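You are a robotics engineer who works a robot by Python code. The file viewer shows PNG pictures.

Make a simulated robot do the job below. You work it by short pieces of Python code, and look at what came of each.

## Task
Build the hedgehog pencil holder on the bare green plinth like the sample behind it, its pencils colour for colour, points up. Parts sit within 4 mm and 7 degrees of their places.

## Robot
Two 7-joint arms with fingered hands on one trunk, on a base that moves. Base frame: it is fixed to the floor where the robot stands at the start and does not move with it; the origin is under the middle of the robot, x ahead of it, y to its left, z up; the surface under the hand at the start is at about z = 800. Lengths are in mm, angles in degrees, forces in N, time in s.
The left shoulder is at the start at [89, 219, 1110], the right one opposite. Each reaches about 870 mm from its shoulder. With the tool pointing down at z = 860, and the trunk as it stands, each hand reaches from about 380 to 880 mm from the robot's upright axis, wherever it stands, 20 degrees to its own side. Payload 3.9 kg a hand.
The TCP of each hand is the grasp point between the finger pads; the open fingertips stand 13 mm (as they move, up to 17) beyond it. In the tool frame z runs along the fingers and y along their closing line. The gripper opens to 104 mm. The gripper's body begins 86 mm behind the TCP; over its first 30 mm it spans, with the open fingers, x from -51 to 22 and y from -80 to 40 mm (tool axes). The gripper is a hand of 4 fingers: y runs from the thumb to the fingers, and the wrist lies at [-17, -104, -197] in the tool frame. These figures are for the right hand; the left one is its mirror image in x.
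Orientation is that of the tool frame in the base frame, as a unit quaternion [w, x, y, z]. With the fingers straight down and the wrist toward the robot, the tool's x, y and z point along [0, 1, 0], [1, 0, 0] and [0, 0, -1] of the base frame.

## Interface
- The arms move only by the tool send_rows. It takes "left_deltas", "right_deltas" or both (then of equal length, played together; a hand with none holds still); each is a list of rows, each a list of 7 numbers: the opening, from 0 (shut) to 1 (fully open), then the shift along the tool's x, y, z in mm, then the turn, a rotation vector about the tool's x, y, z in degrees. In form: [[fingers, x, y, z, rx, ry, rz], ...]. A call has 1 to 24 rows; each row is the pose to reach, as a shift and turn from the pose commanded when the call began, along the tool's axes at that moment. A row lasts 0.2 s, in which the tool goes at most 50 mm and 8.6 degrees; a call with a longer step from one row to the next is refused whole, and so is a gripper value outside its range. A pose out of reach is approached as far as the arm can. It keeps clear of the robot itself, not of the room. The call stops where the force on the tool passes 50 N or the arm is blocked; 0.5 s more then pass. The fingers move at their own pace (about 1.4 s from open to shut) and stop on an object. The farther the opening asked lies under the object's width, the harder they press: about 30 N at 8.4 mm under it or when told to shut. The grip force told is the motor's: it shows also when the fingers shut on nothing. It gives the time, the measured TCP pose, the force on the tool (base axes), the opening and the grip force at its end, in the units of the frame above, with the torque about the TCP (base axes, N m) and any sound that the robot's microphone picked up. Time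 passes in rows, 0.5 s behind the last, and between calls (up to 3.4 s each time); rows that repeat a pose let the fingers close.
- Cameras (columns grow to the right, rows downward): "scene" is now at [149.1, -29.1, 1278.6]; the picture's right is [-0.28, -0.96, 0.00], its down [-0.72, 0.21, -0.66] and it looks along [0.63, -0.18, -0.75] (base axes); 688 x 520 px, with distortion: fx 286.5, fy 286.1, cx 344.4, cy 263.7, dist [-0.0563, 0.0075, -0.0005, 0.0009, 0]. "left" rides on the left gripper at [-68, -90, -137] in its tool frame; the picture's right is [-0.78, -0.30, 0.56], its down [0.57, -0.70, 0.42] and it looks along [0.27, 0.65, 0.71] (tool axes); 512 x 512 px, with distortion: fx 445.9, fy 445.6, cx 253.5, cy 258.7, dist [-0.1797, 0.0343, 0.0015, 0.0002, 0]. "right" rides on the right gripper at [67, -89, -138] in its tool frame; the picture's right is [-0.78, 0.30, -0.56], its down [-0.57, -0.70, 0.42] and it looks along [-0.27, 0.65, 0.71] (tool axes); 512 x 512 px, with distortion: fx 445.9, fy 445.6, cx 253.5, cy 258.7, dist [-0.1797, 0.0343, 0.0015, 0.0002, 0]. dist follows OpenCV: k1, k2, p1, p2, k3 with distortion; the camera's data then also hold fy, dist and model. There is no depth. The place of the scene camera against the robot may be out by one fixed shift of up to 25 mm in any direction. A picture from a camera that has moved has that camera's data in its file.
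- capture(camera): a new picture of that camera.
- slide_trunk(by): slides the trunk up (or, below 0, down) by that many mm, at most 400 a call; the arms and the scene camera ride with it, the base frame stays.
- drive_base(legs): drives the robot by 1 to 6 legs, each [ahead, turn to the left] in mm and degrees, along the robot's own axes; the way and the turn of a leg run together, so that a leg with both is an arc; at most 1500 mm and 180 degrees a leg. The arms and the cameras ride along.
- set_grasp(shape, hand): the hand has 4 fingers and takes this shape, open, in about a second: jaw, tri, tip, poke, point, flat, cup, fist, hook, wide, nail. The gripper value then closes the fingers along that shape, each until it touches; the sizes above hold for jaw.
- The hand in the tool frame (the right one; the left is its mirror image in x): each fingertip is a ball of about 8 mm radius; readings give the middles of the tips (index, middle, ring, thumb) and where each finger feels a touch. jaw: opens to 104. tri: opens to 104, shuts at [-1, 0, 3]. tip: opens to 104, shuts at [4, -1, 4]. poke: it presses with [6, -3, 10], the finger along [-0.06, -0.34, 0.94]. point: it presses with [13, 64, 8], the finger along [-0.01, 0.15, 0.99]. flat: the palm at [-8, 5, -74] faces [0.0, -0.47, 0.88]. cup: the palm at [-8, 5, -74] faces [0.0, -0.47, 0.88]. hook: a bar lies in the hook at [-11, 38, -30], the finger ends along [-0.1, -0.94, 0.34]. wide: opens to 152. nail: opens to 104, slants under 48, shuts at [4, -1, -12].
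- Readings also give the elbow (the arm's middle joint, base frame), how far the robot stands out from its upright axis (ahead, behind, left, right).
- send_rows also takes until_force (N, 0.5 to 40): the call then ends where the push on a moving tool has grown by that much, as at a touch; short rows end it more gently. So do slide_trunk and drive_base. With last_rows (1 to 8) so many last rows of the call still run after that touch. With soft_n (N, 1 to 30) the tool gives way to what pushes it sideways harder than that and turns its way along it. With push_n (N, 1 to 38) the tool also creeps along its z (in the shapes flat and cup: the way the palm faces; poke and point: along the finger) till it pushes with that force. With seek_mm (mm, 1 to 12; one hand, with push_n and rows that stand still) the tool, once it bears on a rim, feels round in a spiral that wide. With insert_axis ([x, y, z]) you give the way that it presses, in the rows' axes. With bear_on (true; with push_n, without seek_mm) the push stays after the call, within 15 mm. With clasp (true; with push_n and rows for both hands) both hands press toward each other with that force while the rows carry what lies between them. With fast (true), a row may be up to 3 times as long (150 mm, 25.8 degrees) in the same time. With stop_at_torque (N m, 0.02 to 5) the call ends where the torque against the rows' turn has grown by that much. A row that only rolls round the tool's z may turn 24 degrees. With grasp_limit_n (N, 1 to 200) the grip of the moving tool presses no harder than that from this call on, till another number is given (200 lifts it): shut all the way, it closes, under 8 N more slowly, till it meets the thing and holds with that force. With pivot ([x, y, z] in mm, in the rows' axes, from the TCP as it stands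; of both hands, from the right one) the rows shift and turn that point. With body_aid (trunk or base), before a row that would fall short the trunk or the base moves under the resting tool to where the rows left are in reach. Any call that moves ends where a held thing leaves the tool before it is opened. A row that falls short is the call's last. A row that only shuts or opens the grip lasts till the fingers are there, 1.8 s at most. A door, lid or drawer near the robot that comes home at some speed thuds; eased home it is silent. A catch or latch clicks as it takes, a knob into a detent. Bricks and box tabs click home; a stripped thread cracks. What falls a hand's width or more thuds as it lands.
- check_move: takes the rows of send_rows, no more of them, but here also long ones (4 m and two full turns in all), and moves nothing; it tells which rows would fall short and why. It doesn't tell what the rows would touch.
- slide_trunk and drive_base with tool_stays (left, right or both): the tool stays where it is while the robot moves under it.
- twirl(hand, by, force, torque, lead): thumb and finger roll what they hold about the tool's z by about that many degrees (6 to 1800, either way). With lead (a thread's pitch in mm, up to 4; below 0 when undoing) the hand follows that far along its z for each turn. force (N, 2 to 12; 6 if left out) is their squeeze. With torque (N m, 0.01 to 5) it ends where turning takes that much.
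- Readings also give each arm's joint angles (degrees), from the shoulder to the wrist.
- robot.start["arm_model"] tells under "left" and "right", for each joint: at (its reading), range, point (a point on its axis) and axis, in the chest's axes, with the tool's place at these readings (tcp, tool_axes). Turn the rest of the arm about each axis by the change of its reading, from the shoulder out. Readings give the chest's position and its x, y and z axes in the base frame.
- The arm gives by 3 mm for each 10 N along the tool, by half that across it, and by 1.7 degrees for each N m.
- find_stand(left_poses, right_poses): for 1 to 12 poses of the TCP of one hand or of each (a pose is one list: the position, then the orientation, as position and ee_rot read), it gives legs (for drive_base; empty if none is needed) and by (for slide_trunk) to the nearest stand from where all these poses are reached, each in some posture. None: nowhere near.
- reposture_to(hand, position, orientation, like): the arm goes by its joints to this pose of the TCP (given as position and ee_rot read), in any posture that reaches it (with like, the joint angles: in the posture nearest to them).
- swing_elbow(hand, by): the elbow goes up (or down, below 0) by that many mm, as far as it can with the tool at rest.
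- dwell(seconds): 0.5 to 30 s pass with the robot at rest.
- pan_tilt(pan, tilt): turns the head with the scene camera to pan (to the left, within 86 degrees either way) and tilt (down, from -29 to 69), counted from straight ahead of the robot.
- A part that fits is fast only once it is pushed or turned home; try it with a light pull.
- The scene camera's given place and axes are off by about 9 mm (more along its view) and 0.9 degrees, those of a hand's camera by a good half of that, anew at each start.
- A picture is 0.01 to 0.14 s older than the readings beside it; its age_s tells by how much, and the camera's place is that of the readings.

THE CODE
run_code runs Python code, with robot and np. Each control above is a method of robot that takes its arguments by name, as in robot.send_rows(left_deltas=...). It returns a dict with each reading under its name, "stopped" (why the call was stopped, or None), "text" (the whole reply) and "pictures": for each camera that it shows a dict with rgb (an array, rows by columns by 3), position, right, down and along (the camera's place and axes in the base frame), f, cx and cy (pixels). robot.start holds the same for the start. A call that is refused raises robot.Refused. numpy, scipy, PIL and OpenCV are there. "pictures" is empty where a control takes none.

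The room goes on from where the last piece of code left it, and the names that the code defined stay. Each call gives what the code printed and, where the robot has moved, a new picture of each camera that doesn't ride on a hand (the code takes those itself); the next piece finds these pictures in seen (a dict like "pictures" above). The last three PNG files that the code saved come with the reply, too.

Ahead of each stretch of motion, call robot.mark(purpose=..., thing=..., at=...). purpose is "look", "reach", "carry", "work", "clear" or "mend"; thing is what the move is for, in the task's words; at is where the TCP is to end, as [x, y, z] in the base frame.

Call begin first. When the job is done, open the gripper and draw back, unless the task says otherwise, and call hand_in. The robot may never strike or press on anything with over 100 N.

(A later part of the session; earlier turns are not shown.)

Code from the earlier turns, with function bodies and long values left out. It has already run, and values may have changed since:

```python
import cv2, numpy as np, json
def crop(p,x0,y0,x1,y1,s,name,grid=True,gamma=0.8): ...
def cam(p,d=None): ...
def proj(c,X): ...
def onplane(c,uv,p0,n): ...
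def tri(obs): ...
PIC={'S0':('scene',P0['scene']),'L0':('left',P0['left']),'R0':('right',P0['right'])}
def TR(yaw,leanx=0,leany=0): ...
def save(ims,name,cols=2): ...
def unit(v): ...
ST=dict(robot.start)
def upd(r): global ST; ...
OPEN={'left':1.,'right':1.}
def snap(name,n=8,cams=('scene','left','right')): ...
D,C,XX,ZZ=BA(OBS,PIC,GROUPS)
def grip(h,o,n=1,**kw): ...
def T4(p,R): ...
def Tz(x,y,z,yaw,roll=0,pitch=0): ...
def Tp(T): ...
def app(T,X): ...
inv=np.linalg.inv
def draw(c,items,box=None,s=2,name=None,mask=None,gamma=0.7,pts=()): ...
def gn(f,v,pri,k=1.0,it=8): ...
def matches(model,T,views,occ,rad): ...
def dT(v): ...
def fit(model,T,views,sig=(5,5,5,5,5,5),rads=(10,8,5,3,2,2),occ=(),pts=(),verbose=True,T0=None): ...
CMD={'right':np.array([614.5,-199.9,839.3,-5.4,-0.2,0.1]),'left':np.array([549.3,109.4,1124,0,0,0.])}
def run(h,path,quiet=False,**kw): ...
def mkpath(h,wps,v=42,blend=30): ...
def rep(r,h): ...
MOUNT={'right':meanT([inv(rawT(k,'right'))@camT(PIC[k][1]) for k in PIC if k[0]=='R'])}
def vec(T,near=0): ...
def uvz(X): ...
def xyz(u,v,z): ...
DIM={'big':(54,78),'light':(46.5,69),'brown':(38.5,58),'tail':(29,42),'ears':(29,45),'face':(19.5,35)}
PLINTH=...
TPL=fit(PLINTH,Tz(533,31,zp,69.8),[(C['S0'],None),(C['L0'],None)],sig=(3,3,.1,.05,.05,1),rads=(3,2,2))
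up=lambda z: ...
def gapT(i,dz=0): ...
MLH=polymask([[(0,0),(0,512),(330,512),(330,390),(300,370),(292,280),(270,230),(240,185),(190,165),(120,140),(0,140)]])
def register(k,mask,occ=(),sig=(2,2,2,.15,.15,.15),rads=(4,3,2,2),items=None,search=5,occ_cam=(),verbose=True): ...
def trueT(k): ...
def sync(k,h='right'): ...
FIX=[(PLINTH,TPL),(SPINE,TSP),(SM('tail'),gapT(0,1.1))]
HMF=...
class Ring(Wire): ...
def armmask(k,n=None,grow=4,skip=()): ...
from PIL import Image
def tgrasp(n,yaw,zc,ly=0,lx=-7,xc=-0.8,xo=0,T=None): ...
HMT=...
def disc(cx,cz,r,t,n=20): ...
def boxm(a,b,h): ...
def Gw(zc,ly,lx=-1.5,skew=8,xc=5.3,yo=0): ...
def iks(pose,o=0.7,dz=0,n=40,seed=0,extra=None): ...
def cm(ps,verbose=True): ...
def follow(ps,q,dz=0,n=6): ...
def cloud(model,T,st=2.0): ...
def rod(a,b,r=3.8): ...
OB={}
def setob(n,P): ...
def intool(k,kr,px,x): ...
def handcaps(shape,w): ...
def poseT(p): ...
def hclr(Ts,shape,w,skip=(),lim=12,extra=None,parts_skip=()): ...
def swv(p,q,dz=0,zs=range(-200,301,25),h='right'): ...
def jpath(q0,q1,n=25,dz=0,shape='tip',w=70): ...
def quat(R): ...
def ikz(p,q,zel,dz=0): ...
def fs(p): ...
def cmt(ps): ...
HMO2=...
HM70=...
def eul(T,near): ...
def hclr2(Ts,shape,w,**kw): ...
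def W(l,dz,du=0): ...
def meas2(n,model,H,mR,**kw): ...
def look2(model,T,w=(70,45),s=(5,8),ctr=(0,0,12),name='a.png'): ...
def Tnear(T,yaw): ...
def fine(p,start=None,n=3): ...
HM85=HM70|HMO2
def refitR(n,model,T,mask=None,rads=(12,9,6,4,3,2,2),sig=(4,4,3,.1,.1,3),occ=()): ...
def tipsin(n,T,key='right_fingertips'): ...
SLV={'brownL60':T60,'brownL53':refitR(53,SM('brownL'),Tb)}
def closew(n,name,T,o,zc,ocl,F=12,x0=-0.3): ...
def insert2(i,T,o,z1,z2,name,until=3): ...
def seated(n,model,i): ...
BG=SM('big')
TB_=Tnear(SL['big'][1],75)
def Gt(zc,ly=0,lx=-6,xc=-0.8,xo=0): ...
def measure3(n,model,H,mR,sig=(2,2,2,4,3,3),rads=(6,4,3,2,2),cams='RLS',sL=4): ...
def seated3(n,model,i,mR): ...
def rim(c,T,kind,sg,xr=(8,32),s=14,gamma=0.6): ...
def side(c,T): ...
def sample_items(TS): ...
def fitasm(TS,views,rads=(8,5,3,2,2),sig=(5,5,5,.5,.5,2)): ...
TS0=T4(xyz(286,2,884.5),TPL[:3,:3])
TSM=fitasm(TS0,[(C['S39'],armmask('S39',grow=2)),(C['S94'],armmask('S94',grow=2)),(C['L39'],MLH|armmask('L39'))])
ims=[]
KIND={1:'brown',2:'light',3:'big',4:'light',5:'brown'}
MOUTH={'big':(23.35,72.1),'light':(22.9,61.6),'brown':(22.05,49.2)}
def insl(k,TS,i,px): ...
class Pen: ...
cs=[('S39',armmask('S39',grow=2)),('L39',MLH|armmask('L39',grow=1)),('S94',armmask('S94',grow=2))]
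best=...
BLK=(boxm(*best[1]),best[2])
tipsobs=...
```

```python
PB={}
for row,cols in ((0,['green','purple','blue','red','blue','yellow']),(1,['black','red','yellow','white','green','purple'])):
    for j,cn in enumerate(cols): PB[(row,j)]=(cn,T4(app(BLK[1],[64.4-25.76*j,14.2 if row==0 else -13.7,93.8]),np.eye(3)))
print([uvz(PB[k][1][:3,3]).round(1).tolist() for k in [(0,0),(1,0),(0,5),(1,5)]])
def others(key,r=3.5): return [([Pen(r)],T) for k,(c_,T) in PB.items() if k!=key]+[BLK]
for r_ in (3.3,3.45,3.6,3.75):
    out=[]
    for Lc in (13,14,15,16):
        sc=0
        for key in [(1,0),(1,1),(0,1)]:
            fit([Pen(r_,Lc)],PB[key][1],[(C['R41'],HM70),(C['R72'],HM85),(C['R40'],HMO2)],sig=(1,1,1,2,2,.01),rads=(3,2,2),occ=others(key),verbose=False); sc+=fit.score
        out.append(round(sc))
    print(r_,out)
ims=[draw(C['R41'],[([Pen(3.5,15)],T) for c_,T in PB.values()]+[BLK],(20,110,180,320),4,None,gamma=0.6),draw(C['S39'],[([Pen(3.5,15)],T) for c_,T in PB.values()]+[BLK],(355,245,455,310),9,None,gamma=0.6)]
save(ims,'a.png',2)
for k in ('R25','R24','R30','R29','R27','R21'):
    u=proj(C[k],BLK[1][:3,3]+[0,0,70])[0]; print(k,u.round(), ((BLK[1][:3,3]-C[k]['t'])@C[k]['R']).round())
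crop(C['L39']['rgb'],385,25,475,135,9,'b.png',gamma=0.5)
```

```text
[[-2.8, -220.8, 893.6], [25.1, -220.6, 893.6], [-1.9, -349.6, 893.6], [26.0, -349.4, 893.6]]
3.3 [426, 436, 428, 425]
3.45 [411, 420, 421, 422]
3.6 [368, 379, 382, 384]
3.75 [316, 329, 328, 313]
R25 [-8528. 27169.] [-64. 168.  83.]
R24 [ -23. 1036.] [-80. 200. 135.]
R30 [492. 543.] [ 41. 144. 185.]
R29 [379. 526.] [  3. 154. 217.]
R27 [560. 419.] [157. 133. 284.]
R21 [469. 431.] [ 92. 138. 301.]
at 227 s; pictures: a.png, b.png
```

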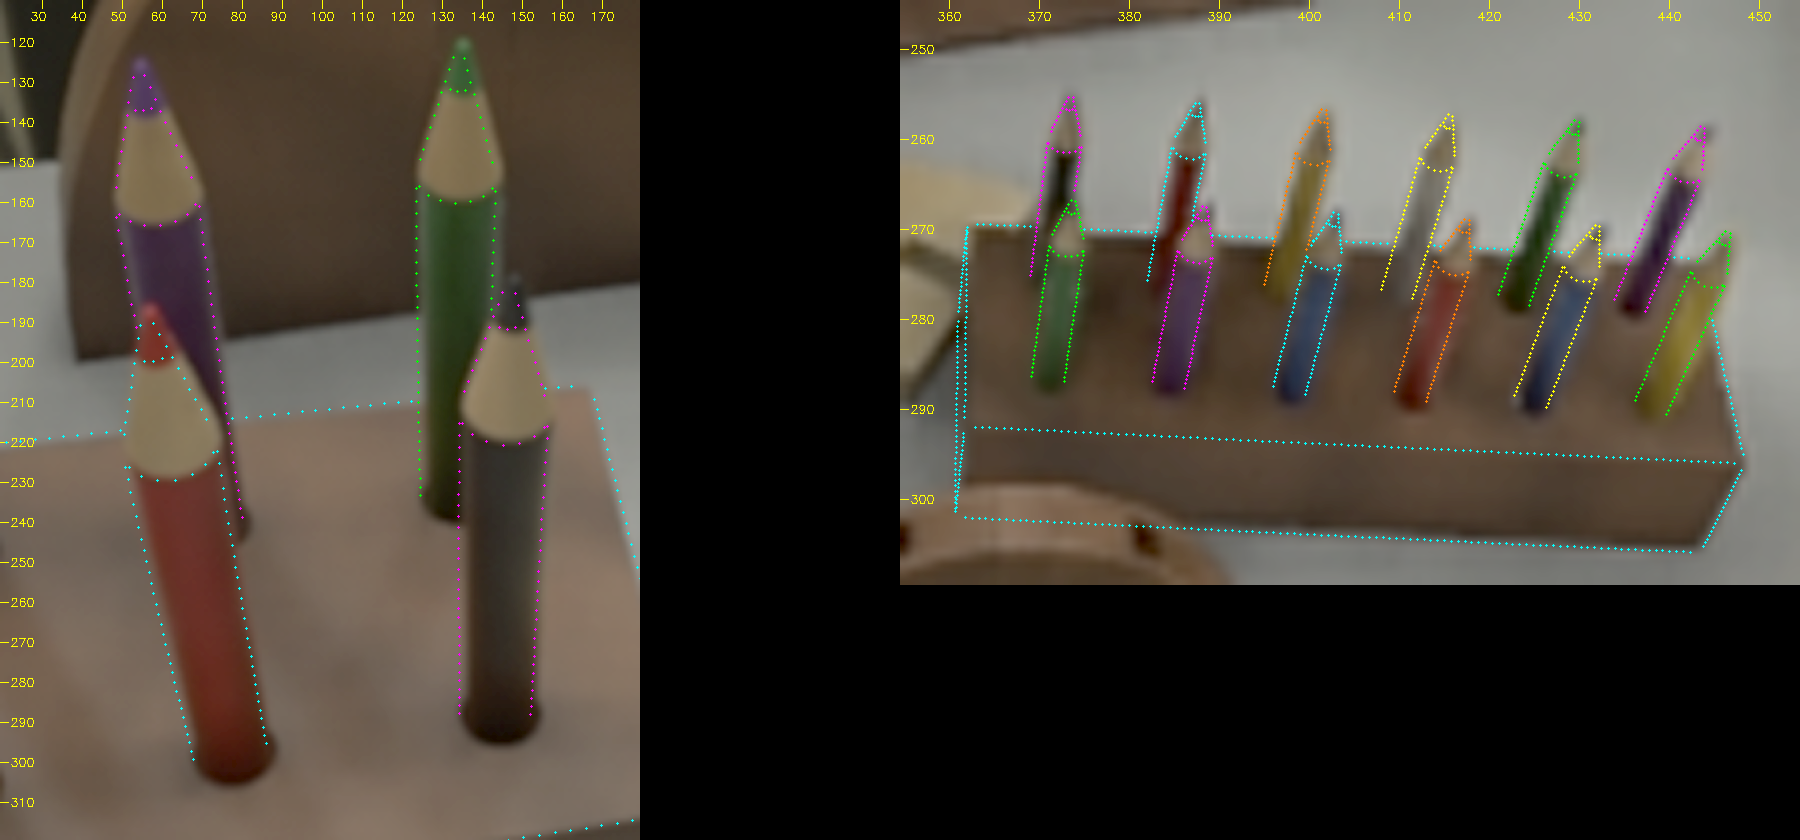

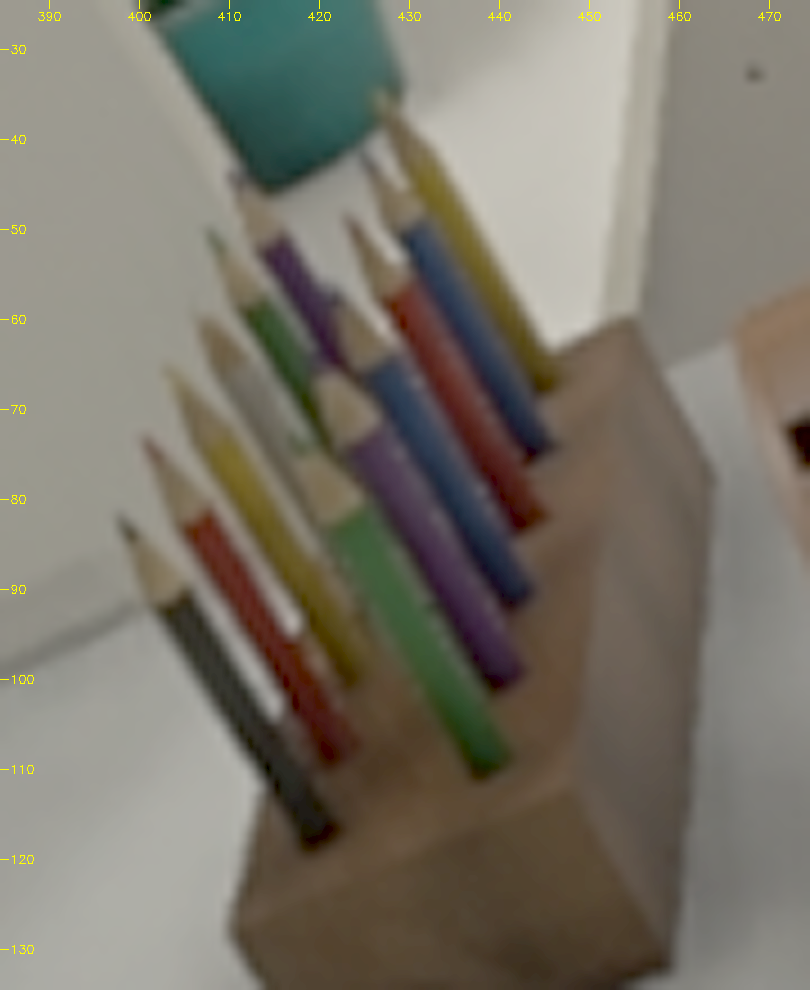

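```python
PR,PLC=3.35,14.5
def pencloud(T,L=87,st=1.2):
    return app(T,np.array([[min(PR,PR*z/PLC)*np.cos(t),min(PR,PR*z/PLC)*np.sin(t),-z] for z in np.arange(0,L,st) for t in np.linspace(0,2*np.pi,14,endpoint=False)]))
OB.pop('pencils',None); setob('block',cloud(*BLK,3))
for key,(cn,T) in PB.items(): setob('p%d%d'%key,pencloud(T,60))
def Gp_(yaw,d=18,ly=0,lx=-3,pc_=(4.2,-1,3.5)):
    "tool pose in the frame of an upright pencil (origin at its point), pinch d under the point"
    R=TR(yaw,lx,ly); return T4(np.array([0,0,-d])-R@np.array(pc_),R)
PH,RH,NH=handcaps('tip',15); low=PH[:,2]>-60
def pickclr(key,left,yaw,ly=0,lx=-3,d=18):
    T=PB[key][1]@Gp_(yaw,d,ly,lx); m=(99,)
    for z in (0,6,12,18):
        W=app(up(z)@T,PH[low])
        for k in left:
            if k==key: continue
            dd=OB['p%d%d'%k].query(W)[0]-RH[low]; j=dd.argmin()
            if dd[j]<m[0]: m=(round(float(dd[j]),1),k,str(NH[low][j]))
    return m
allp=set(PB)
for key in sorted(PB):
    if PB[key][0] in('black','white'): continue
    print(key,PB[key][0],[ (y,pickclr(key,allp,y)[0]) for y in range(-80,171,10) if pickclr(key,allp,y)[0]>-0.5])
```

```text
(0, 0) green [(-80, -0.3), (-60, 2.3), (-10, -0.0), (0, 4.5), (10, 6.4), (20, 3.9), (30, 1.2), (90, 1.7), (100, 3.9), (110, 3.3), (120, 2.5)]
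(0, 1) purple [(-80, -0.3), (-60, 2.3), (-10, -0.0), (0, 1.4), (20, 0.5), (30, 0.9), (90, 1.7), (100, 3.9), (110, 3.3), (120, 2.5)]
(0, 2) blue [(-80, -0.3), (-60, 2.3), (-10, -0.0), (0, 1.4), (20, 0.5), (30, 0.9), (90, 1.7), (100, 3.9), (110, 3.3), (120, 2.5)]
(0, 3) red [(-80, -0.3), (-60, 2.3), (-10, -0.0), (0, 1.4), (20, 0.5), (30, 0.9), (90, 1.7), (100, 3.9), (110, 3.3), (120, 2.5)]
(0, 4) blue [(-80, -0.3), (-60, 2.3), (-10, -0.0), (0, 1.4), (20, 0.5), (30, 0.9), (90, 1.7), (100, 3.9), (110, 3.3), (120, 2.5)]
(0, 5) yellow [(-80, 5.6), (-70, 5.6), (-60, 2.3), (-10, -0.0), (0, 1.4), (20, 0.5), (30, 0.9), (80, -0.4), (90, 3.9), (100, 7.3), (110, 5.7), (120, 2.5)]
(1, 1) red [(-80, 3.9), (-70, 3.3), (-60, 2.5), (0, 2.8), (10, 3.3), (20, 3.7), (30, 0.9), (90, 1.7), (100, -0.3), (120, 2.3), (170, -0.0)]
(1, 2) yellow [(-80, 3.9), (-70, 3.3), (-60, 2.5), (0, 2.8), (10, 3.3), (20, 3.7), (30, 0.9), (90, 1.7), (100, -0.3), (120, 2.3), (170, -0.0)]
(1, 4) green [(-80, 3.9), (-70, 3.3), (-60, 2.5), (0, 2.8), (10, 3.3), (20, 3.7), (30, 0.9), (90, 1.7), (100, -0.3), (120, 2.3), (170, -0.0)]
(1, 5) purple [(-80, 3.9), (-70, 3.3), (-60, 2.5), (0, 2.8), (10, 6.7), (20, 4.2), (30, 0.9), (80, -0.4), (90, 3.0), (100, -0.3), (120, 2.3), (170, -0.0)]
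at 227 s; pictures: none, as the robot has not moved
```

```python
import inspect
print(MOUNT['right'].round(3),D['right'])
for k,v in PB.items(): print(k,v[0],Tp(v[1]),uvz(v[1][:3,3]).round(1))
```

```text
[[  -0.8   -0.6   -0.3   67.4]
 [   0.3   -0.7    0.6  -89.8]
 [  -0.6    0.4    0.7 -137.1]
 [   0.     0.     0.     1. ]] [ 5.9  5.4 -1.6 -0.3  0.5 -0.4]
(0, 0) green [453.17, -174.58, 893.61, 0.0, 0.0, 0.0] [  -2.8 -220.8  893.6]
(0, 1) purple [444.45, -198.83, 893.61, 0.0, 0.0, 0.0] [  -2.6 -246.6  893.6]
(0, 2) blue [435.74, -223.07, 893.61, 0.0, 0.0, 0.0] [  -2.4 -272.3  893.6]
(0, 3) red [427.03, -247.31, 893.61, 0.0, 0.0, 0.0] [  -2.3 -298.1  893.6]
(0, 4) blue [418.31, -271.55, 893.61, 0.0, 0.0, 0.0] [  -2.1 -323.9  893.6]
(0, 5) yellow [409.6, -295.79, 893.61, 0.0, 0.0, 0.0] [  -1.9 -349.6  893.6]
(1, 0) black [479.42, -184.02, 893.62, 0.0, 0.0, 0.0] [  25.1 -220.6  893.6]
(1, 1) red [470.71, -208.26, 893.62, 0.0, 0.0, 0.0] [  25.3 -246.4  893.6]
(1, 2) yellow [462.0, -232.5, 893.62, 0.0, 0.0, 0.0] [  25.5 -272.1  893.6]
(1, 3) white [453.28, -256.75, 893.62, 0.0, 0.0, 0.0] [  25.6 -297.9  893.6]
(1, 4) green [444.57, -280.99, 893.61, 0.0, 0.0, 0.0] [  25.8 -323.7  893.6]
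(1, 5) purple [435.85, -305.23, 893.61, 0.0, 0.0, 0.0] [  26.  -349.4  893.6]
at 227 s; pictures: none, as the robot has not moved
```

```python
snap(95)
save([C['S95']['rgb'],C['R95']['rgb'],C['L95']['rgb']],'a.png',3)
```

```text
at 227 s; pictures: none, as the robot has not moved
```

View a.png

```text
The path a.png is not an absolute path, it should start with `/`. Maybe you meant /a.png?
```

```python
Image.fromarray(cv2.resize(C['S95']['rgb'],None,fx=2,fy=2,interpolation=cv2.INTER_CUBIC)).save('a.png')
save([cv2.resize(C[k]['rgb'],None,fx=1.7,fy=1.7,interpolation=cv2.INTER_CUBIC) for k in ('R95','L95')],'b.png',2)
import os; print(os.getcwd())
```

```text
/workdir/runs/start0
at 227 s; pictures: a.png, b.png
```

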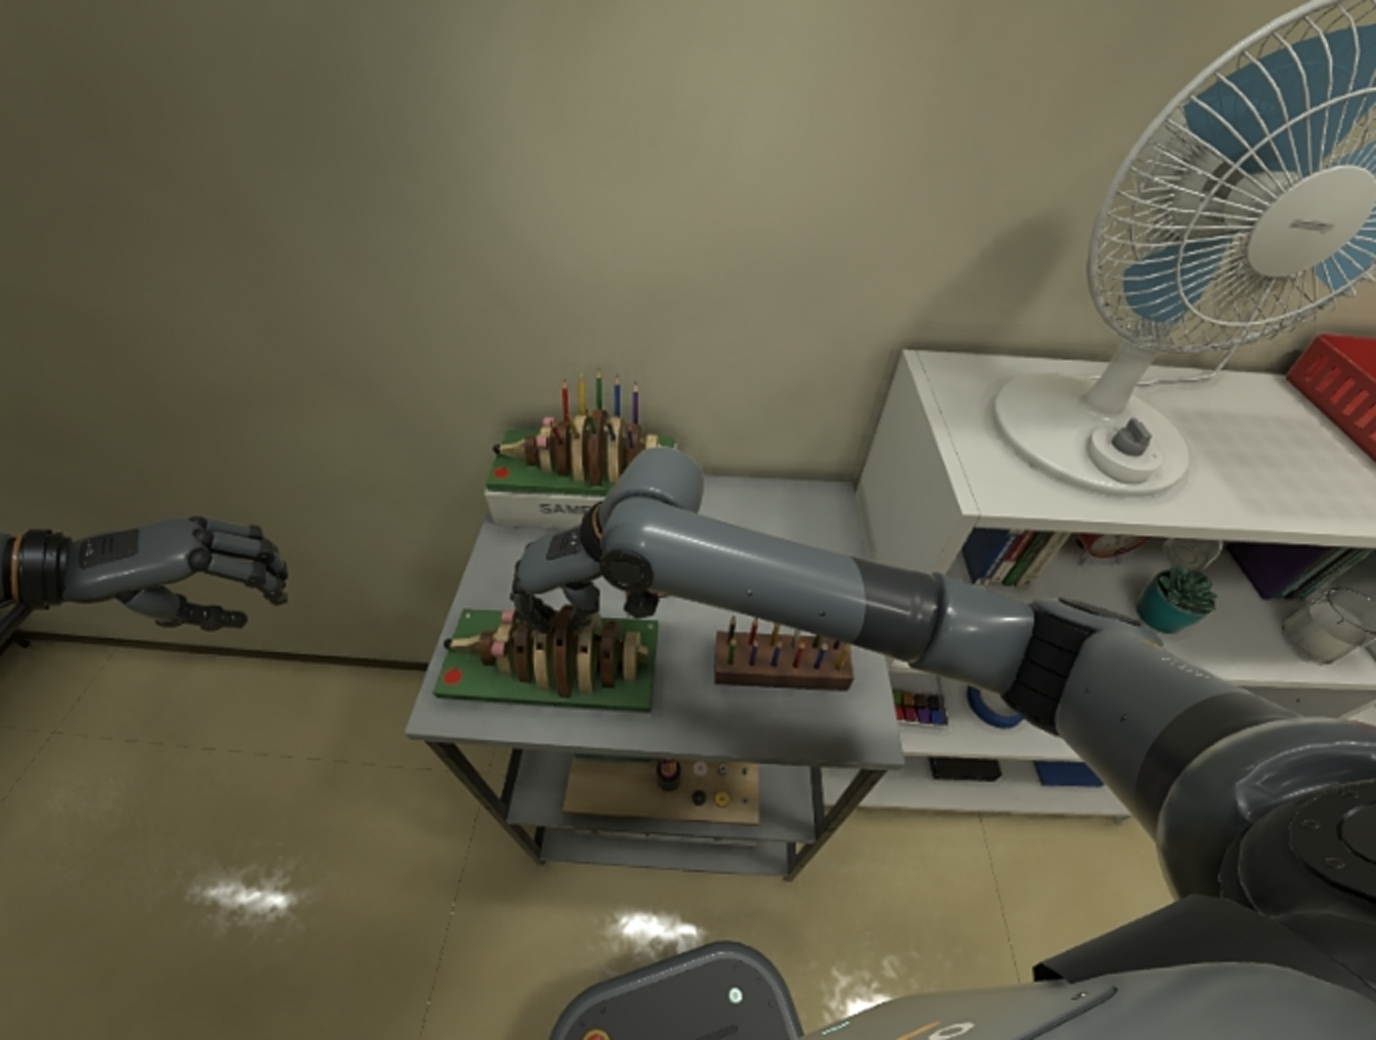

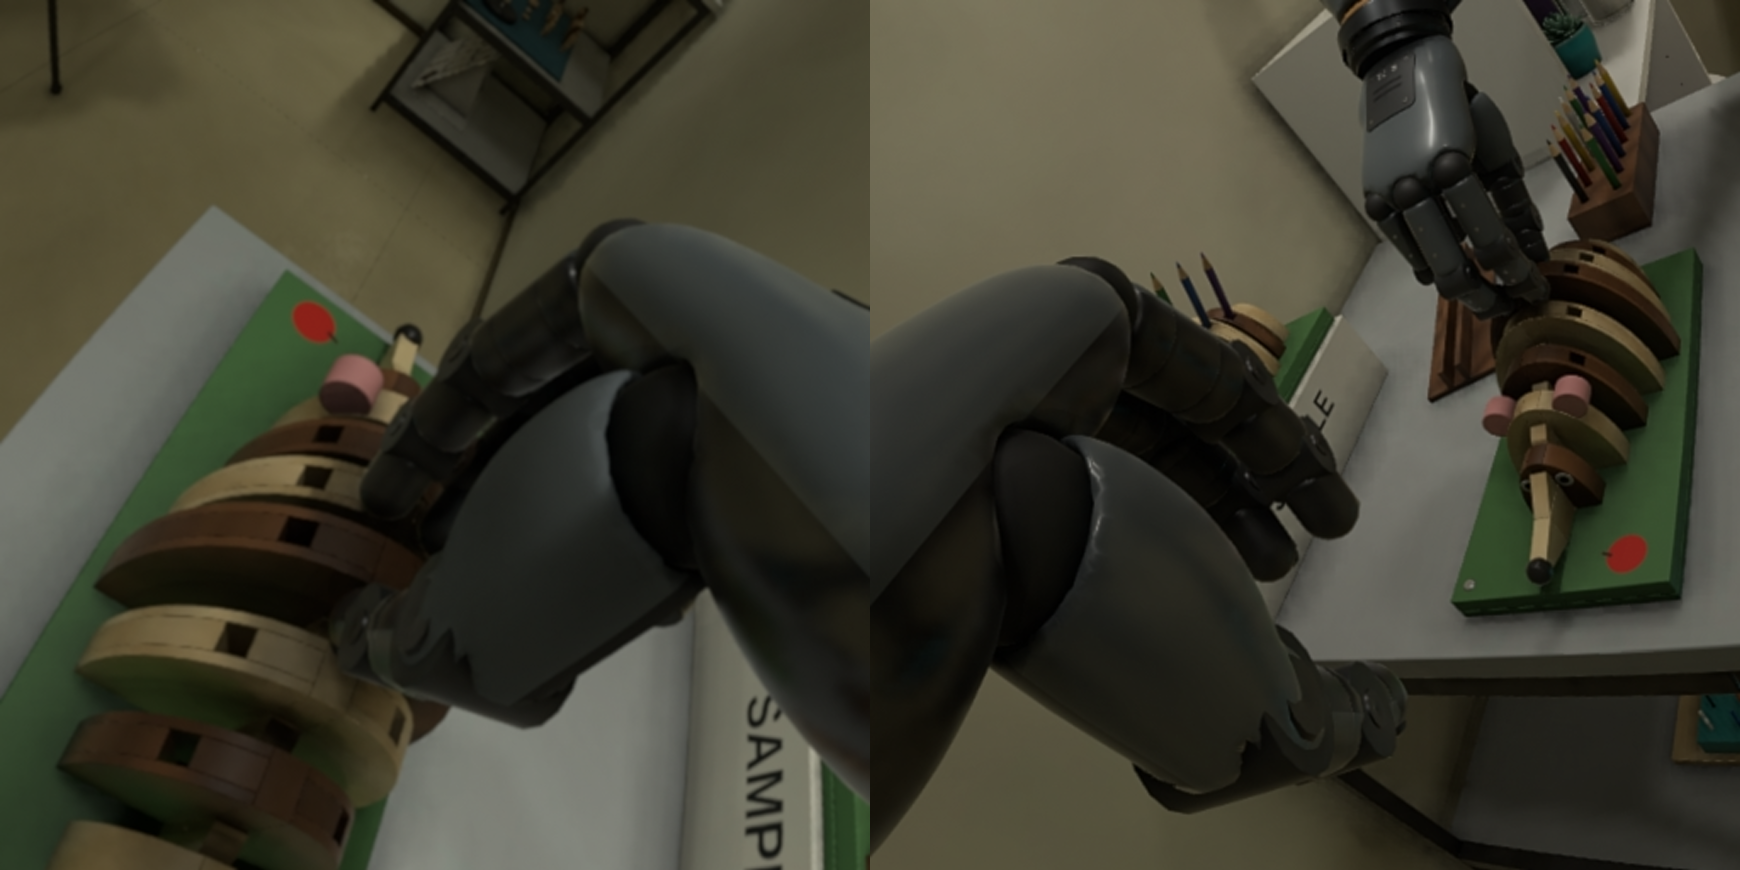

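```python
print(DIM,MOUTH,KIND,PR,PLC)
EXPO={'brown':63,'light':60.3,'big':59.8}
def holeT(i,sg,tilt=23.0,T=None):
    "frame at the hole's mouth, z out along the hole's axis, x along +u"
    mx,mz=MOUTH[KIND[i]]; return (gapT(i,1.2) if T is None else T)@dT(np.array([sg*mx,0,mz,0,sg*tilt,0.]))
for kind,(mx,mz) in MOUTH.items():
    a,h=DIM[kind]; print(kind,'normal tilt',np.degrees(np.arctan2(mx/a**2,mz/h**2)).round(1))
SEQ=[((1,1),5,-1),((1,2),4,-1),((1,4),3,-1),((1,5),1,-1),((0,4),2,-1),((0,3),5,1),((0,5),4,1),((0,0),3,1),((0,2),2,1),((0,1),1,1)]
left=set(PB)
for key,i,sg in SEQ:
    print(key,PB[key][0],[(y,pickclr(key,left,y)[0]) for y in range(-50,50,10)]); left.discard(key)
```

```text
{'big': (54.5, 80), 'light': (47, 70.8), 'brown': (39, 60), 'tail': (29, 44.2), 'ears': (30.8, 50.2), 'face': (19.9, 35.8)} {'big': (23.35, 72.1), 'light': (22.9, 61.6), 'brown': (22.05, 49.2)} {1: 'brown', 2: 'light', 3: 'big', 4: 'light', 5: 'brown'} 3.35 14.5
big normal tilt 34.9
light normal tilt 40.2
brown normal tilt 46.7
(1, 1) red [(-50, -1.2), (-40, -4.4), (-30, -6.2), (-20, -4.3), (-10, -0.9), (0, 2.8), (10, 3.3), (20, 3.7), (30, 0.9), (40, -2.5)]
(1, 2) yellow [(-50, -1.2), (-40, -4.4), (-30, -6.2), (-20, -4.3), (-10, -0.9), (0, 2.8), (10, 3.3), (20, 3.7), (30, 1.2), (40, -2.5)]
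(1, 4) green [(-50, -1.2), (-40, -4.4), (-30, -6.2), (-20, -4.3), (-10, -0.9), (0, 2.8), (10, 3.3), (20, 3.7), (30, 0.9), (40, -2.5)]
(1, 5) purple [(-50, -1.2), (-40, -4.4), (-30, -6.2), (-20, -4.3), (-10, -0.9), (0, 2.8), (10, 6.7), (20, 10.5), (30, 13.9), (40, 15.6)]
(0, 4) blue [(-50, 8.2), (-40, 8.6), (-30, 8.8), (-20, 9.3), (-10, 5.0), (0, 1.4), (10, -0.9), (20, 0.5), (30, 0.9), (40, -2.5)]
(0, 3) red [(-50, -2.0), (-40, -6.5), (-30, -8.8), (-20, -4.7), (-10, -0.0), (0, 4.5), (10, 7.1), (20, 4.2), (30, 0.9), (40, -2.3)]
(0, 5) yellow [(-50, 45.8), (-40, 43.0), (-30, 39.0), (-20, 34.4), (-10, 30.0), (0, 26.1), (10, 22.4), (20, 19.4), (30, 18.1), (40, 19.0)]
(0, 0) green [(-50, -2.0), (-40, -6.5), (-30, -8.8), (-20, -4.7), (-10, -0.0), (0, 4.5), (10, 6.4), (20, 3.9), (30, 1.2), (40, -2.5)]
(0, 2) blue [(-50, 6.7), (-40, 8.5), (-30, 8.9), (-20, 11.1), (-10, 12.7), (0, 9.9), (10, 7.1), (20, 4.2), (30, 0.9), (40, -2.3)]
(0, 1) purple [(-50, 20.0), (-40, 18.0), (-30, 13.8), (-20, 9.3), (-10, 5.0), (0, 1.4), (10, -0.9), (20, 0.5), (30, 4.5), (40, 8.7)]
at 227 s; pictures: none, as the robot has not moved
```

```python
print('Lcam',uvz(C['L95']['t']).round(0),'Scam',uvz(C['S95']['t']).round(0))
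def pickpose(key,yaw,dz=0,d=18,lx=-3,ly=0): return vec(up(dz)@PB[key][1]@Gp_(yaw,d,ly,lx),yaw)
def penT(i,sg,out=0,tilt=23.0,spin=0):
    "pose of a pencil (origin at its point) in its hole, drawn out by out"
    return holeT(i,sg,tilt)@up(EXPO[KIND[i]]+out)@Tz(0,0,0,spin)
def placepose(i,sg,spin,out=0,d=18,lx=-3,ly=0): return vec(penT(i,sg,out)@Gp_(spin,d,ly,lx),0)
q=np.array(ST['right_joint angles'])
c0=CMD['right'].copy(); r_=c0+np.r_[0,0,48,0,0,0]
h0=pickpose((1,1),12,32); print(h0)
q1=follow([c0,r_,h0,pickpose((1,1),12)],q,180)
for spin in (0,30):
  for i,sg in ((5,-1),(1,-1),(5,1),(1,1)):
    p=placepose(i,sg,spin,40); print(i,sg,spin,p.round(1)); follow([pickpose((1,1),12,60),p,placepose(i,sg,spin,0)],q1,180)
cm([r_,h0,pickpose((1,1),12),pickpose((1,1),12,60),placepose(5,-1,0,40),placepose(5,-1,0,0),placepose(5,1,0,40),placepose(5,1,0,0),placepose(1,1,0,0),pickpose((0,5),0)])
```

```text
Lcam [-184.  324. 1088.] Scam [-336. -181. 1450.]
[ 472.4 -212.2  911.2   12.    -3.     0. ]
    worst 0.0 [ -4.  54. -34. 125.  13. -54.  44.] elb [  75. -448. 1093.] wrist [ 364. -252. 1070.]
5 -1 0 [486.5  67.2 947.2 -20.  -26.    0. ]
    worst 0.0 [ 14.  -2. -61.  85. -52. -87.  85.] elb [ 152. -186. 1000.] wrist [ 326.  108. 1041.]
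1 -1 0 [452.3 -26.9 947.2 -20.  -26.    0. ]
    worst 0.0 [ -4.   8. -54. 104. -59. -78.  78.] elb [  66. -239.  987.] wrist [ 292.   13. 1041.]
5 1 0 [593.   28.6 946.6 -20.   20.    0. ]
    worst 0.0 [ 71.  27. -84.  85.  59. -76.  98.] elb [ 365. -264. 1210.] wrist [ 543.   29. 1130.]
1 1 0 [558.8 -65.6 946.6 -20.   20.    0. ]
    worst 0.0 [ 64.  45. -81. 104.  54. -77.  98.] elb [ 331. -358. 1210.] wrist [ 509.  -66. 1130.]
5 -1 30 [488.6  67.5 948.    8.  -23.2 -11.3]
    worst 0.0 [ 15.  11. -63.  98. -39. -72.  61.] elb [ 164. -249. 1002.] wrist [ 330.   49. 1051.]
1 -1 30 [454.4 -26.7 948.    8.  -23.2 -11.3]
    worst 0.0 [ -3.  21. -54. 114. -43. -63.  53.] elb [  73. -302.  997.] wrist [ 296.  -46. 1051.]
5 1 30 [595.1  28.9 945.8   8.   17.2  11.3]
    worst 0.0 [ 56.  31. -69.  89.  51. -65.  64.] elb [ 332. -306. 1155.] wrist [ 547.  -30. 1120.]
1 1 30 [560.9 -65.3 945.8   8.   17.2  11.3]
    worst 0.0 [ 46.  47. -63. 105.  51. -65.  60.] elb [ 284. -389. 1154.] wrist [ 513. -124. 1120.]
    every row is in reach
at 227 s; pictures: scene
```

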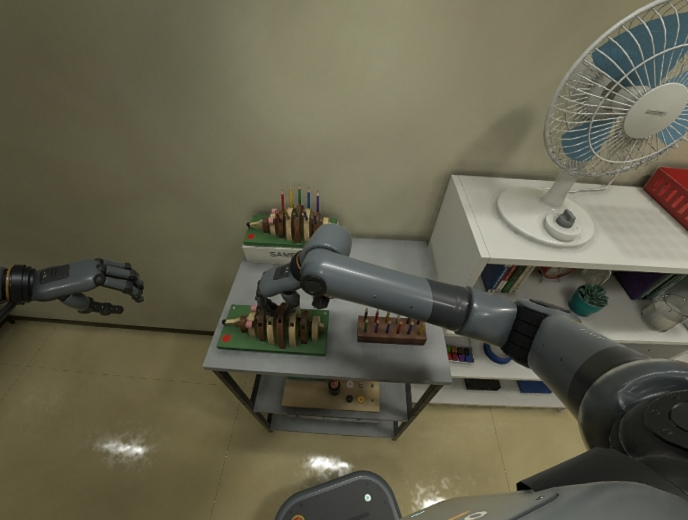

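```python
robot.mark(purpose='clear',thing='big slice',at=r_[:3].tolist())
p=mkpath('right',[np.r_[c0+np.r_[0,0,14,0,0,0],0.185,10],np.r_[r_,0.185,30]],blend=5)
print(hclr2([poseT(r_)],'tip',104,lim=25))
r=run('right',p,until_force=8)
print(ST['right_fingertips'])
```

```text
{}
t 229.1 stop: None | right [523.18, 8.21, 947.28, 68.47, -2.85, 0.49] F [0.4, -0.2, 0.2] T [-0.01, 0.01, 0.04] open 18.9 grip 0.0 {}
   err [-0.87, 1.19, -0.26, -0.4, -0.08, 0.28]
[[7.7, 17.9, 4.6], [-10.9, 18.0, 3.1], [-29.1, -7.2, -54.0], [0.1, -17.8, 2.8]]
at 229 s; pictures: scene
```

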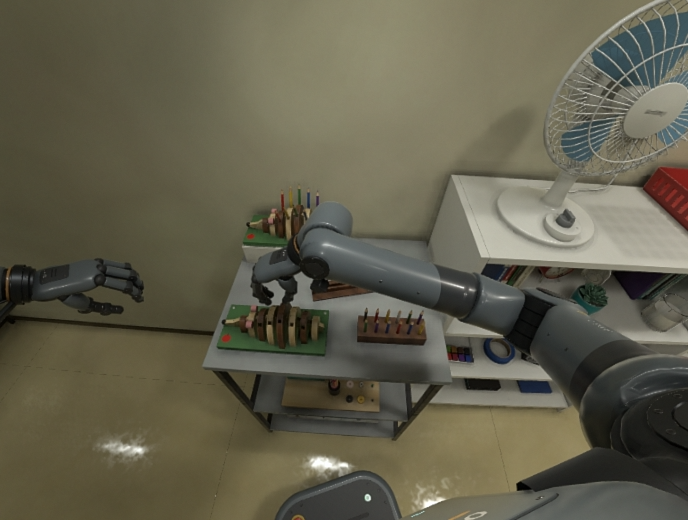

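```python
snap(96,n=12)
register('R96',HMT,search=4)
register('L96',armmask('L96',grow=1)|MLH,search=4)
a=draw(C['R96'],FIX,(0,150,360,510),3,None,HMT,gamma=0.6)
b=crop(C['S96']['rgb'],235,175,345,265,8,'tmp0.jpg',gamma=0.6)
save([a,b[:, :820]],'a.png',2)
print(len(FIX)); 
for m,T in FIX: print(Tp(T))
```

```text
reg R96 [0.98, 1.0, -3.02, -0.01, -0.06, -0.08] n 930 med 0.30
reg L96 [-0.9, 0.55, -1.33, 0.07, 0.03, 0.01] n 1064 med 0.20
10
[532.8, 31.16, 814.98, 70.05, 0.0, -0.0]
[536.24, 40.34, 834.98, 70.05, 0.0, -0.0]
[497.77, -65.62, 816.08, -19.95, 0.0, 0.0]
[506.32, -42.07, 816.18, -19.95, 0.0, 0.0]
[557.61, 99.21, 816.29, -19.95, 0.0, 0.0]
[549.06, 75.66, 816.18, -19.95, 0.0, 0.0]
[540.51, 52.12, 816.18, -19.95, 0.0, 0.0]
[531.96, 28.57, 816.18, -19.95, 0.0, 0.0]
[514.87, -18.52, 816.18, -19.95, 0.0, 0.0]
[523.41, 5.02, 816.18, -19.95, 0.0, 0.0]
at 229 s; pictures: none, as the robot has not moved
```

```python
save([a,b[:, :800]],'b.png',2)
print(a.shape,b.shape)
Image.fromarray(a).save('a.png')
```

```text
(1080, 1080, 3) (720, 880, 3)
at 229 s; pictures: a.png
```

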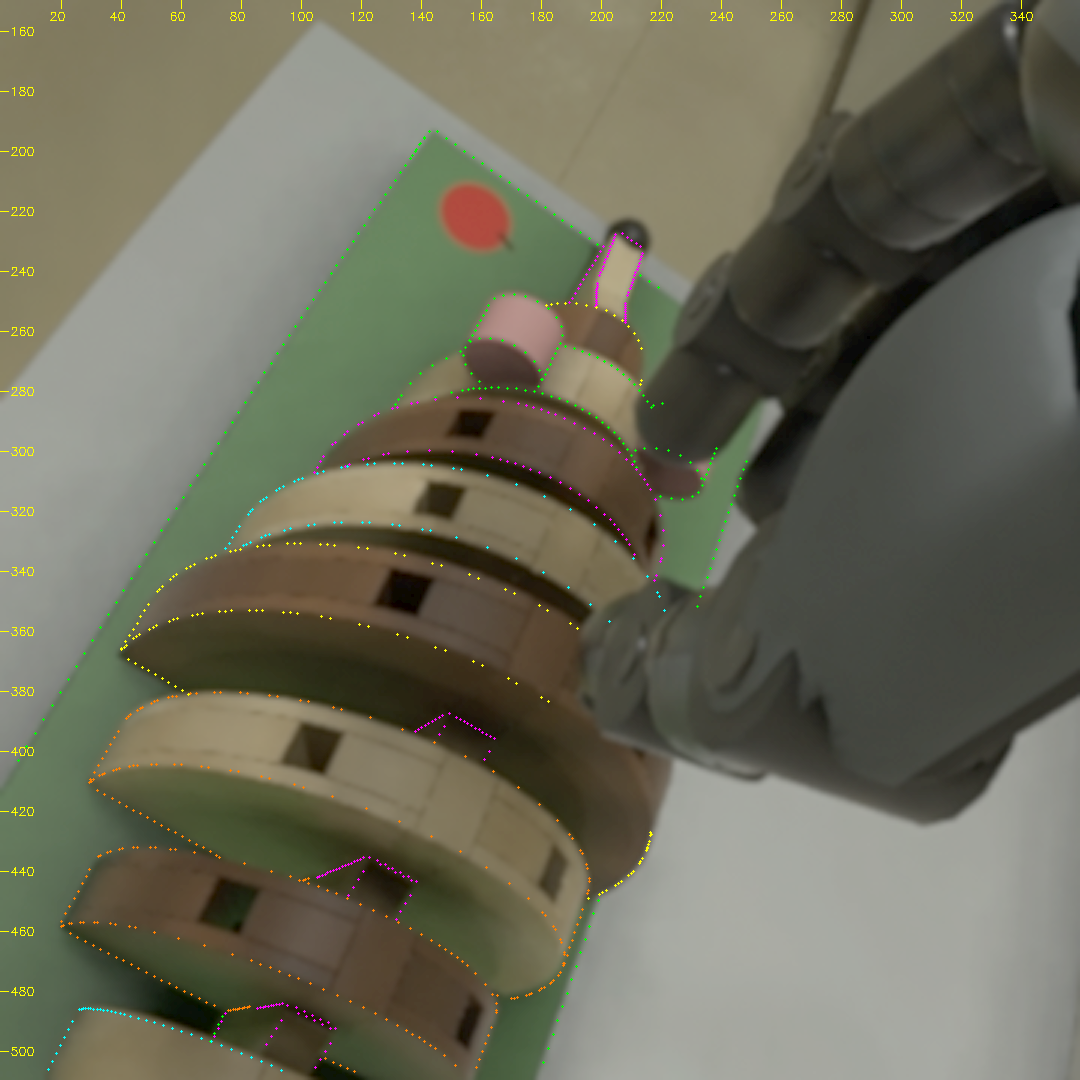

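```python
Image.fromarray(b).save('b.png')
h0=pickpose((1,1),12,30)
robot.mark(purpose='reach',thing='red pencil',at=h0[:3].tolist())
r=upd(robot.set_grasp(shape='tip',hand='right')); OPEN['right']=1.0; rep(r,'right')
p=mkpath('right',[np.r_[h0+np.r_[0,0,32,0,0,0],0.15],np.r_[h0,0.15,20]],blend=25)
print(len(p),hclr2(fine(p),'tip',60,lim=20),cm(p))
if cm(p,False): r=run('right',p)
snap(97)
Image.fromarray(cv2.resize(C['R97']['rgb'],None,fx=2,fy=2,interpolation=cv2.INTER_CUBIC)).save('a.png')
```

```text
t 230.0 stop: None | right [523.02, 8.21, 947.05, 68.47, -2.85, 0.51] F [-0.1, 0.3, 0.2] T [-0.03, 0.03, -0.05] open 96.9 grip 0.0 {}
    every row is in reach
10 {'p02:thumbtip': 2.5, 'p01:thumbtip': 16.9, 'p02:thumb': 14.9} True
t 232.6 stop: None | right [471.62, -212.97, 909.93, 11.9, -2.75, -0.12] F [-0.5, 0.3, -0.9] T [0.02, 0.01, 0.03] open 18.6 grip 0.0 {}
   err [-0.76, -0.77, 0.77, -0.1, 0.25, -0.12]
at 233 s; pictures: scene, b.png, a.png
```

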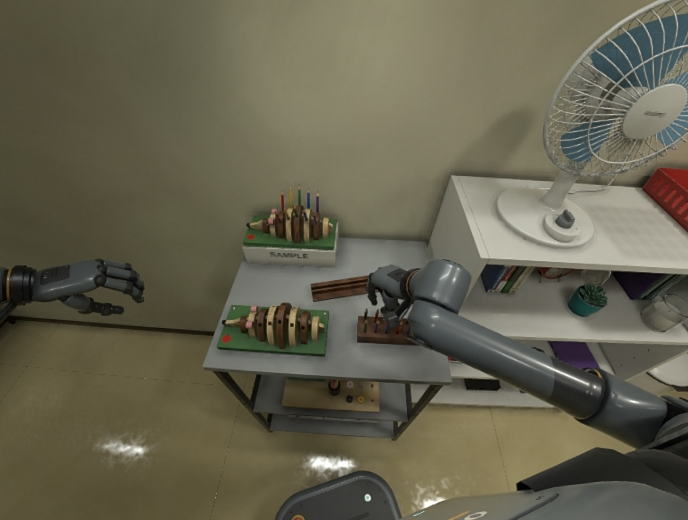

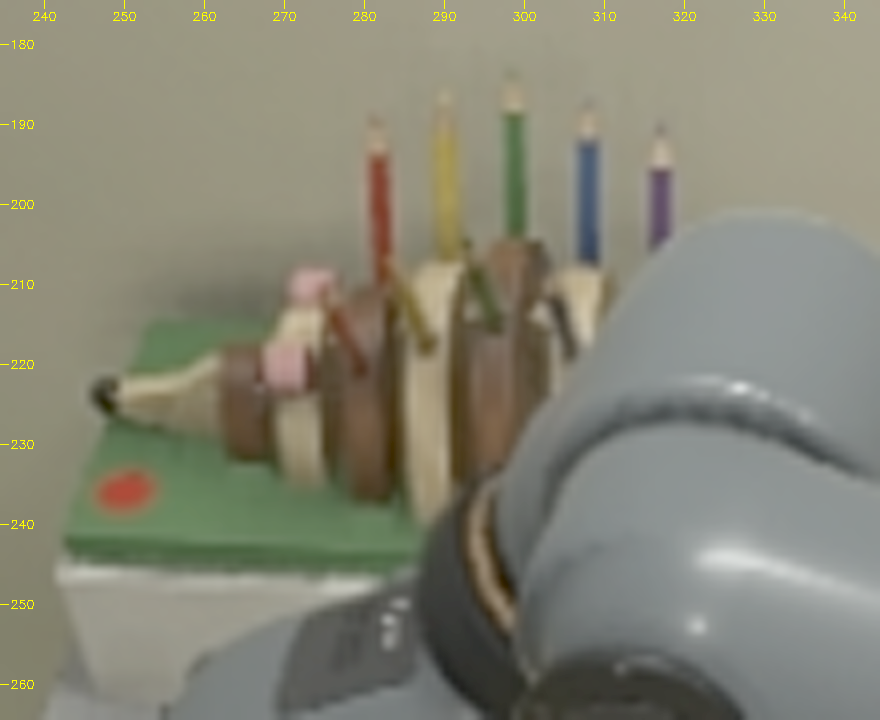

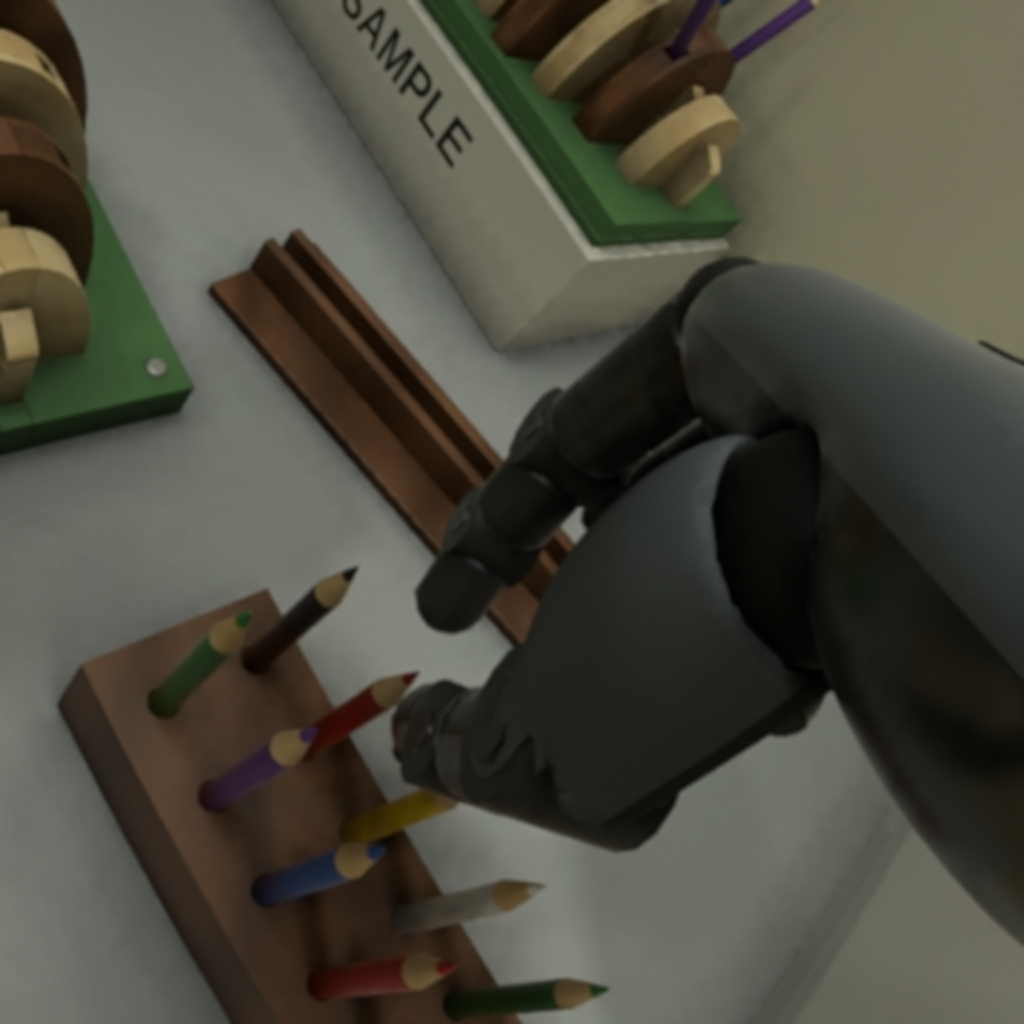

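```python
LEFT=set(PB)
PM=[Pen(PR,PLC,87,zmin=-57)]
def blockitems(): return [(PM,PB[k][1]) for k in sorted(LEFT)]+[BLK]
def regblock(n,mask=None,search=5,**kw):
    k='R%s'%n; C[k]=cam(PIC[k][1],D['right']); register(k,HMF if mask is None else mask,items=blockitems(),search=search,sig=(3,3,3,.15,.15,.15),**kw)
regblock(97)
print(vec(trueT('R97'),12).round(2),CMD['right'].round(2),ST['right_fingertips'])
draw(C['R97'],blockitems(),(20,260,330,512),5,'a.png',HMF,gamma=0.6);
```

```text
reg R97 [0.97, -0.45, -0.6, 0.09, -0.15, 0.07] n 886 med 0.42
[ 471.8 -212.7  910.9   12.    -2.8    0.1] [ 472.4 -212.2  909.2   12.    -3.     0. ] [[7.2, 11.1, 2.6], [-11.1, -2.6, -47.4], [-30.2, -6.0, -54.5], [0.1, -14.9, 1.9]]
at 233 s; pictures: a.png
```

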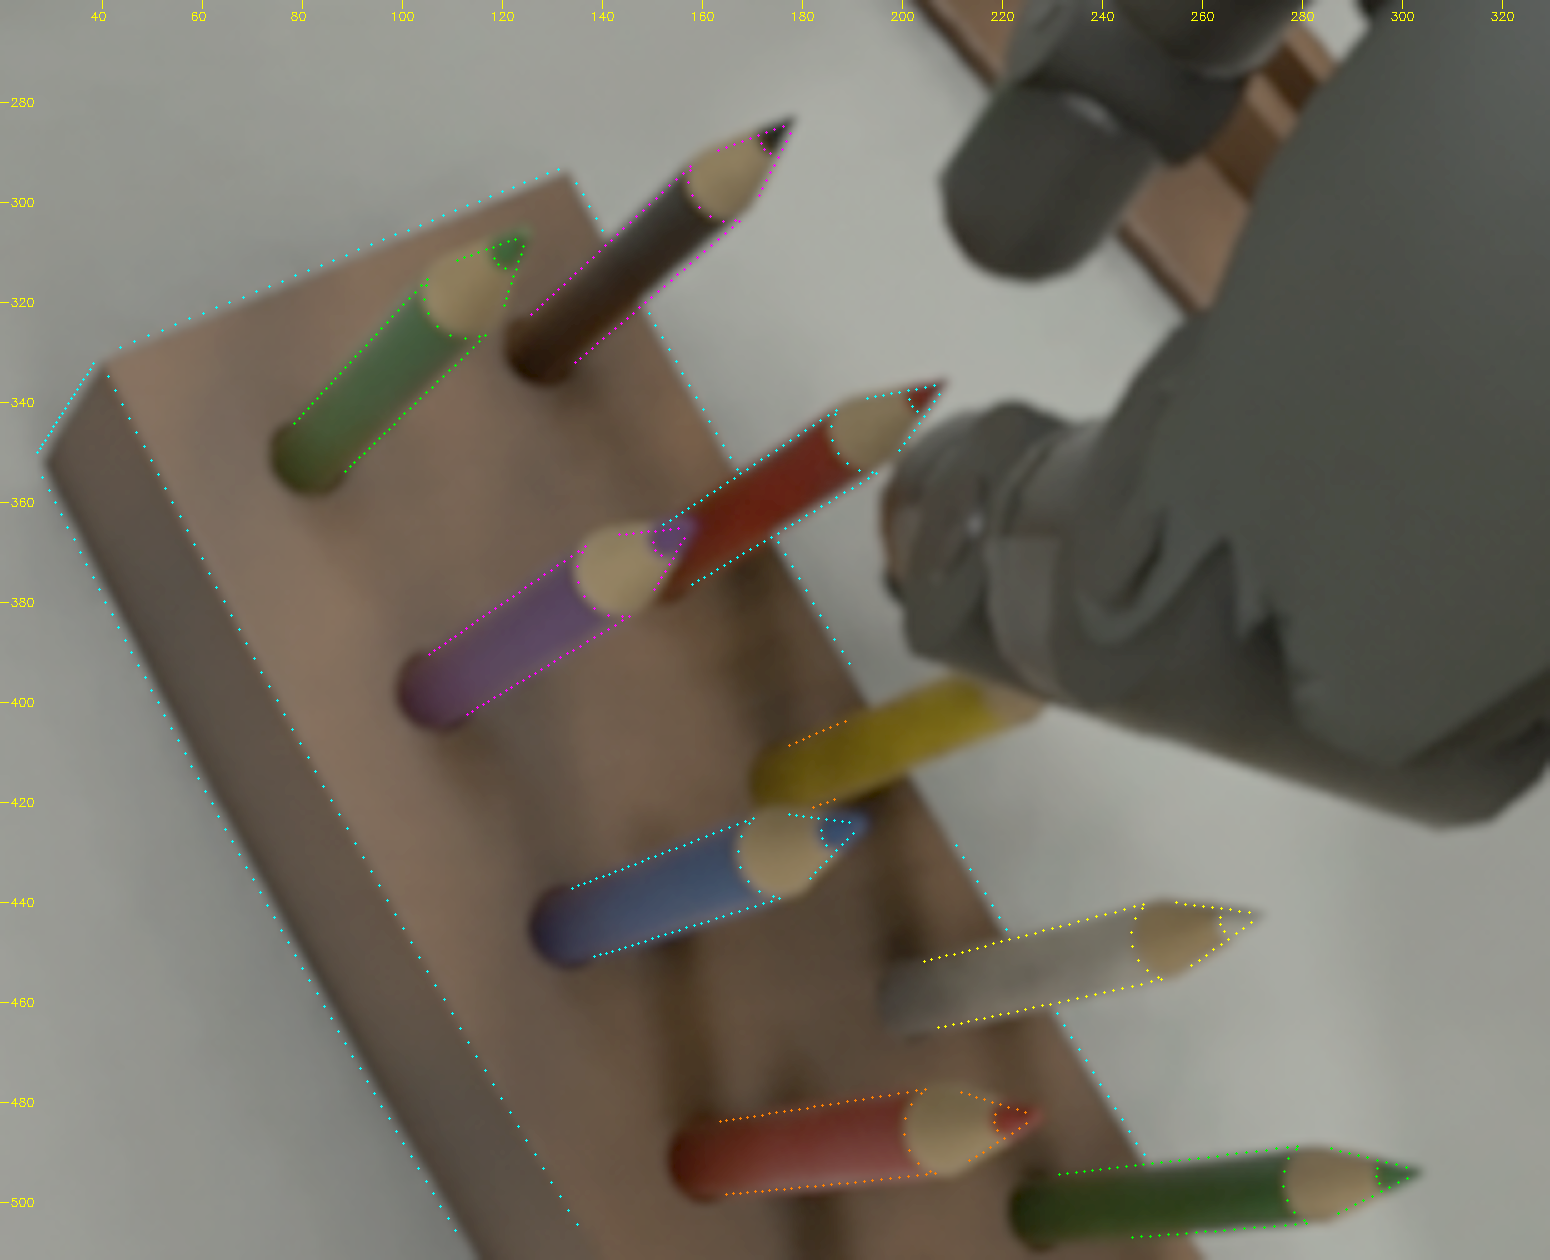

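```python
PC=(3.8,-1.3,3.0); DP=19
def pickpose(key,yaw,dz=0,lx=-2.5,ly=0): return vec(up(dz)@PB[key][1]@Gp_(yaw,DP,ly,lx,PC),yaw)
sync('R97')
g=pickpose((1,1),12); print(g.round(2))
p=mkpath('right',[np.r_[pickpose((1,1),12,22),0.15,10],np.r_[g,0.15,8]],blend=4)
print(len(p),hclr2(fine(p),'tip',14,lim=6))
robot.mark(purpose='reach',thing='red pencil',at=g[:3].tolist())
r=run('right',p,until_force=3)
if not r['stopped']:
    snap(98,cams=('right',))
    grip('right',0.0,grasp_limit_n=6)
    snap(99,cams=('right',))
    save([crop(C[k]['rgb'],60,230,330,500,3,'tmp0.jpg',gamma=0.6) for k in ('R98','R99')],'a.png',2)
```

```text
sync [-0.59, -0.51, 1.75, -0.03, 0.25, 0.05]
[ 472.6 -211.7  877.7   12.    -2.5    0. ]
4 {'p11:thumbtip': 2.4, 'p11:idxtip': 5.3, 'p02:thumb': 3.8}
t 234.3 stop: None | right [472.86, -211.63, 875.81, 11.9, -2.65, -0.09] F [-0.3, -0.4, 0.4] T [-0.01, 0.0, 0.0] open 15.0 grip 0.0 {}
   err [0.22, 0.1, -1.86, -0.1, -0.15, -0.09]
t 235.6 stop: None | right [472.05, -210.74, 876.14, 11.9, -2.66, -0.0] F [0.7, -0.1, 0.3] T [0.01, 0.04, -0.02] open 2.0 grip 6.2 {'right_mean force': [-0.19, 0.0, 0.09], 'right_touch': [[2.9, 1.3, 4.1], None, None, [1.6, -3.0, 3.4]]}
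[[6.4, 6.3, 3.3], [-10.9, -3.1, -49.7], [-29.4, -6.9, -58.1], [-1.0, -9.9, 2.8]]
at 236 s; pictures: scene, a.png
```

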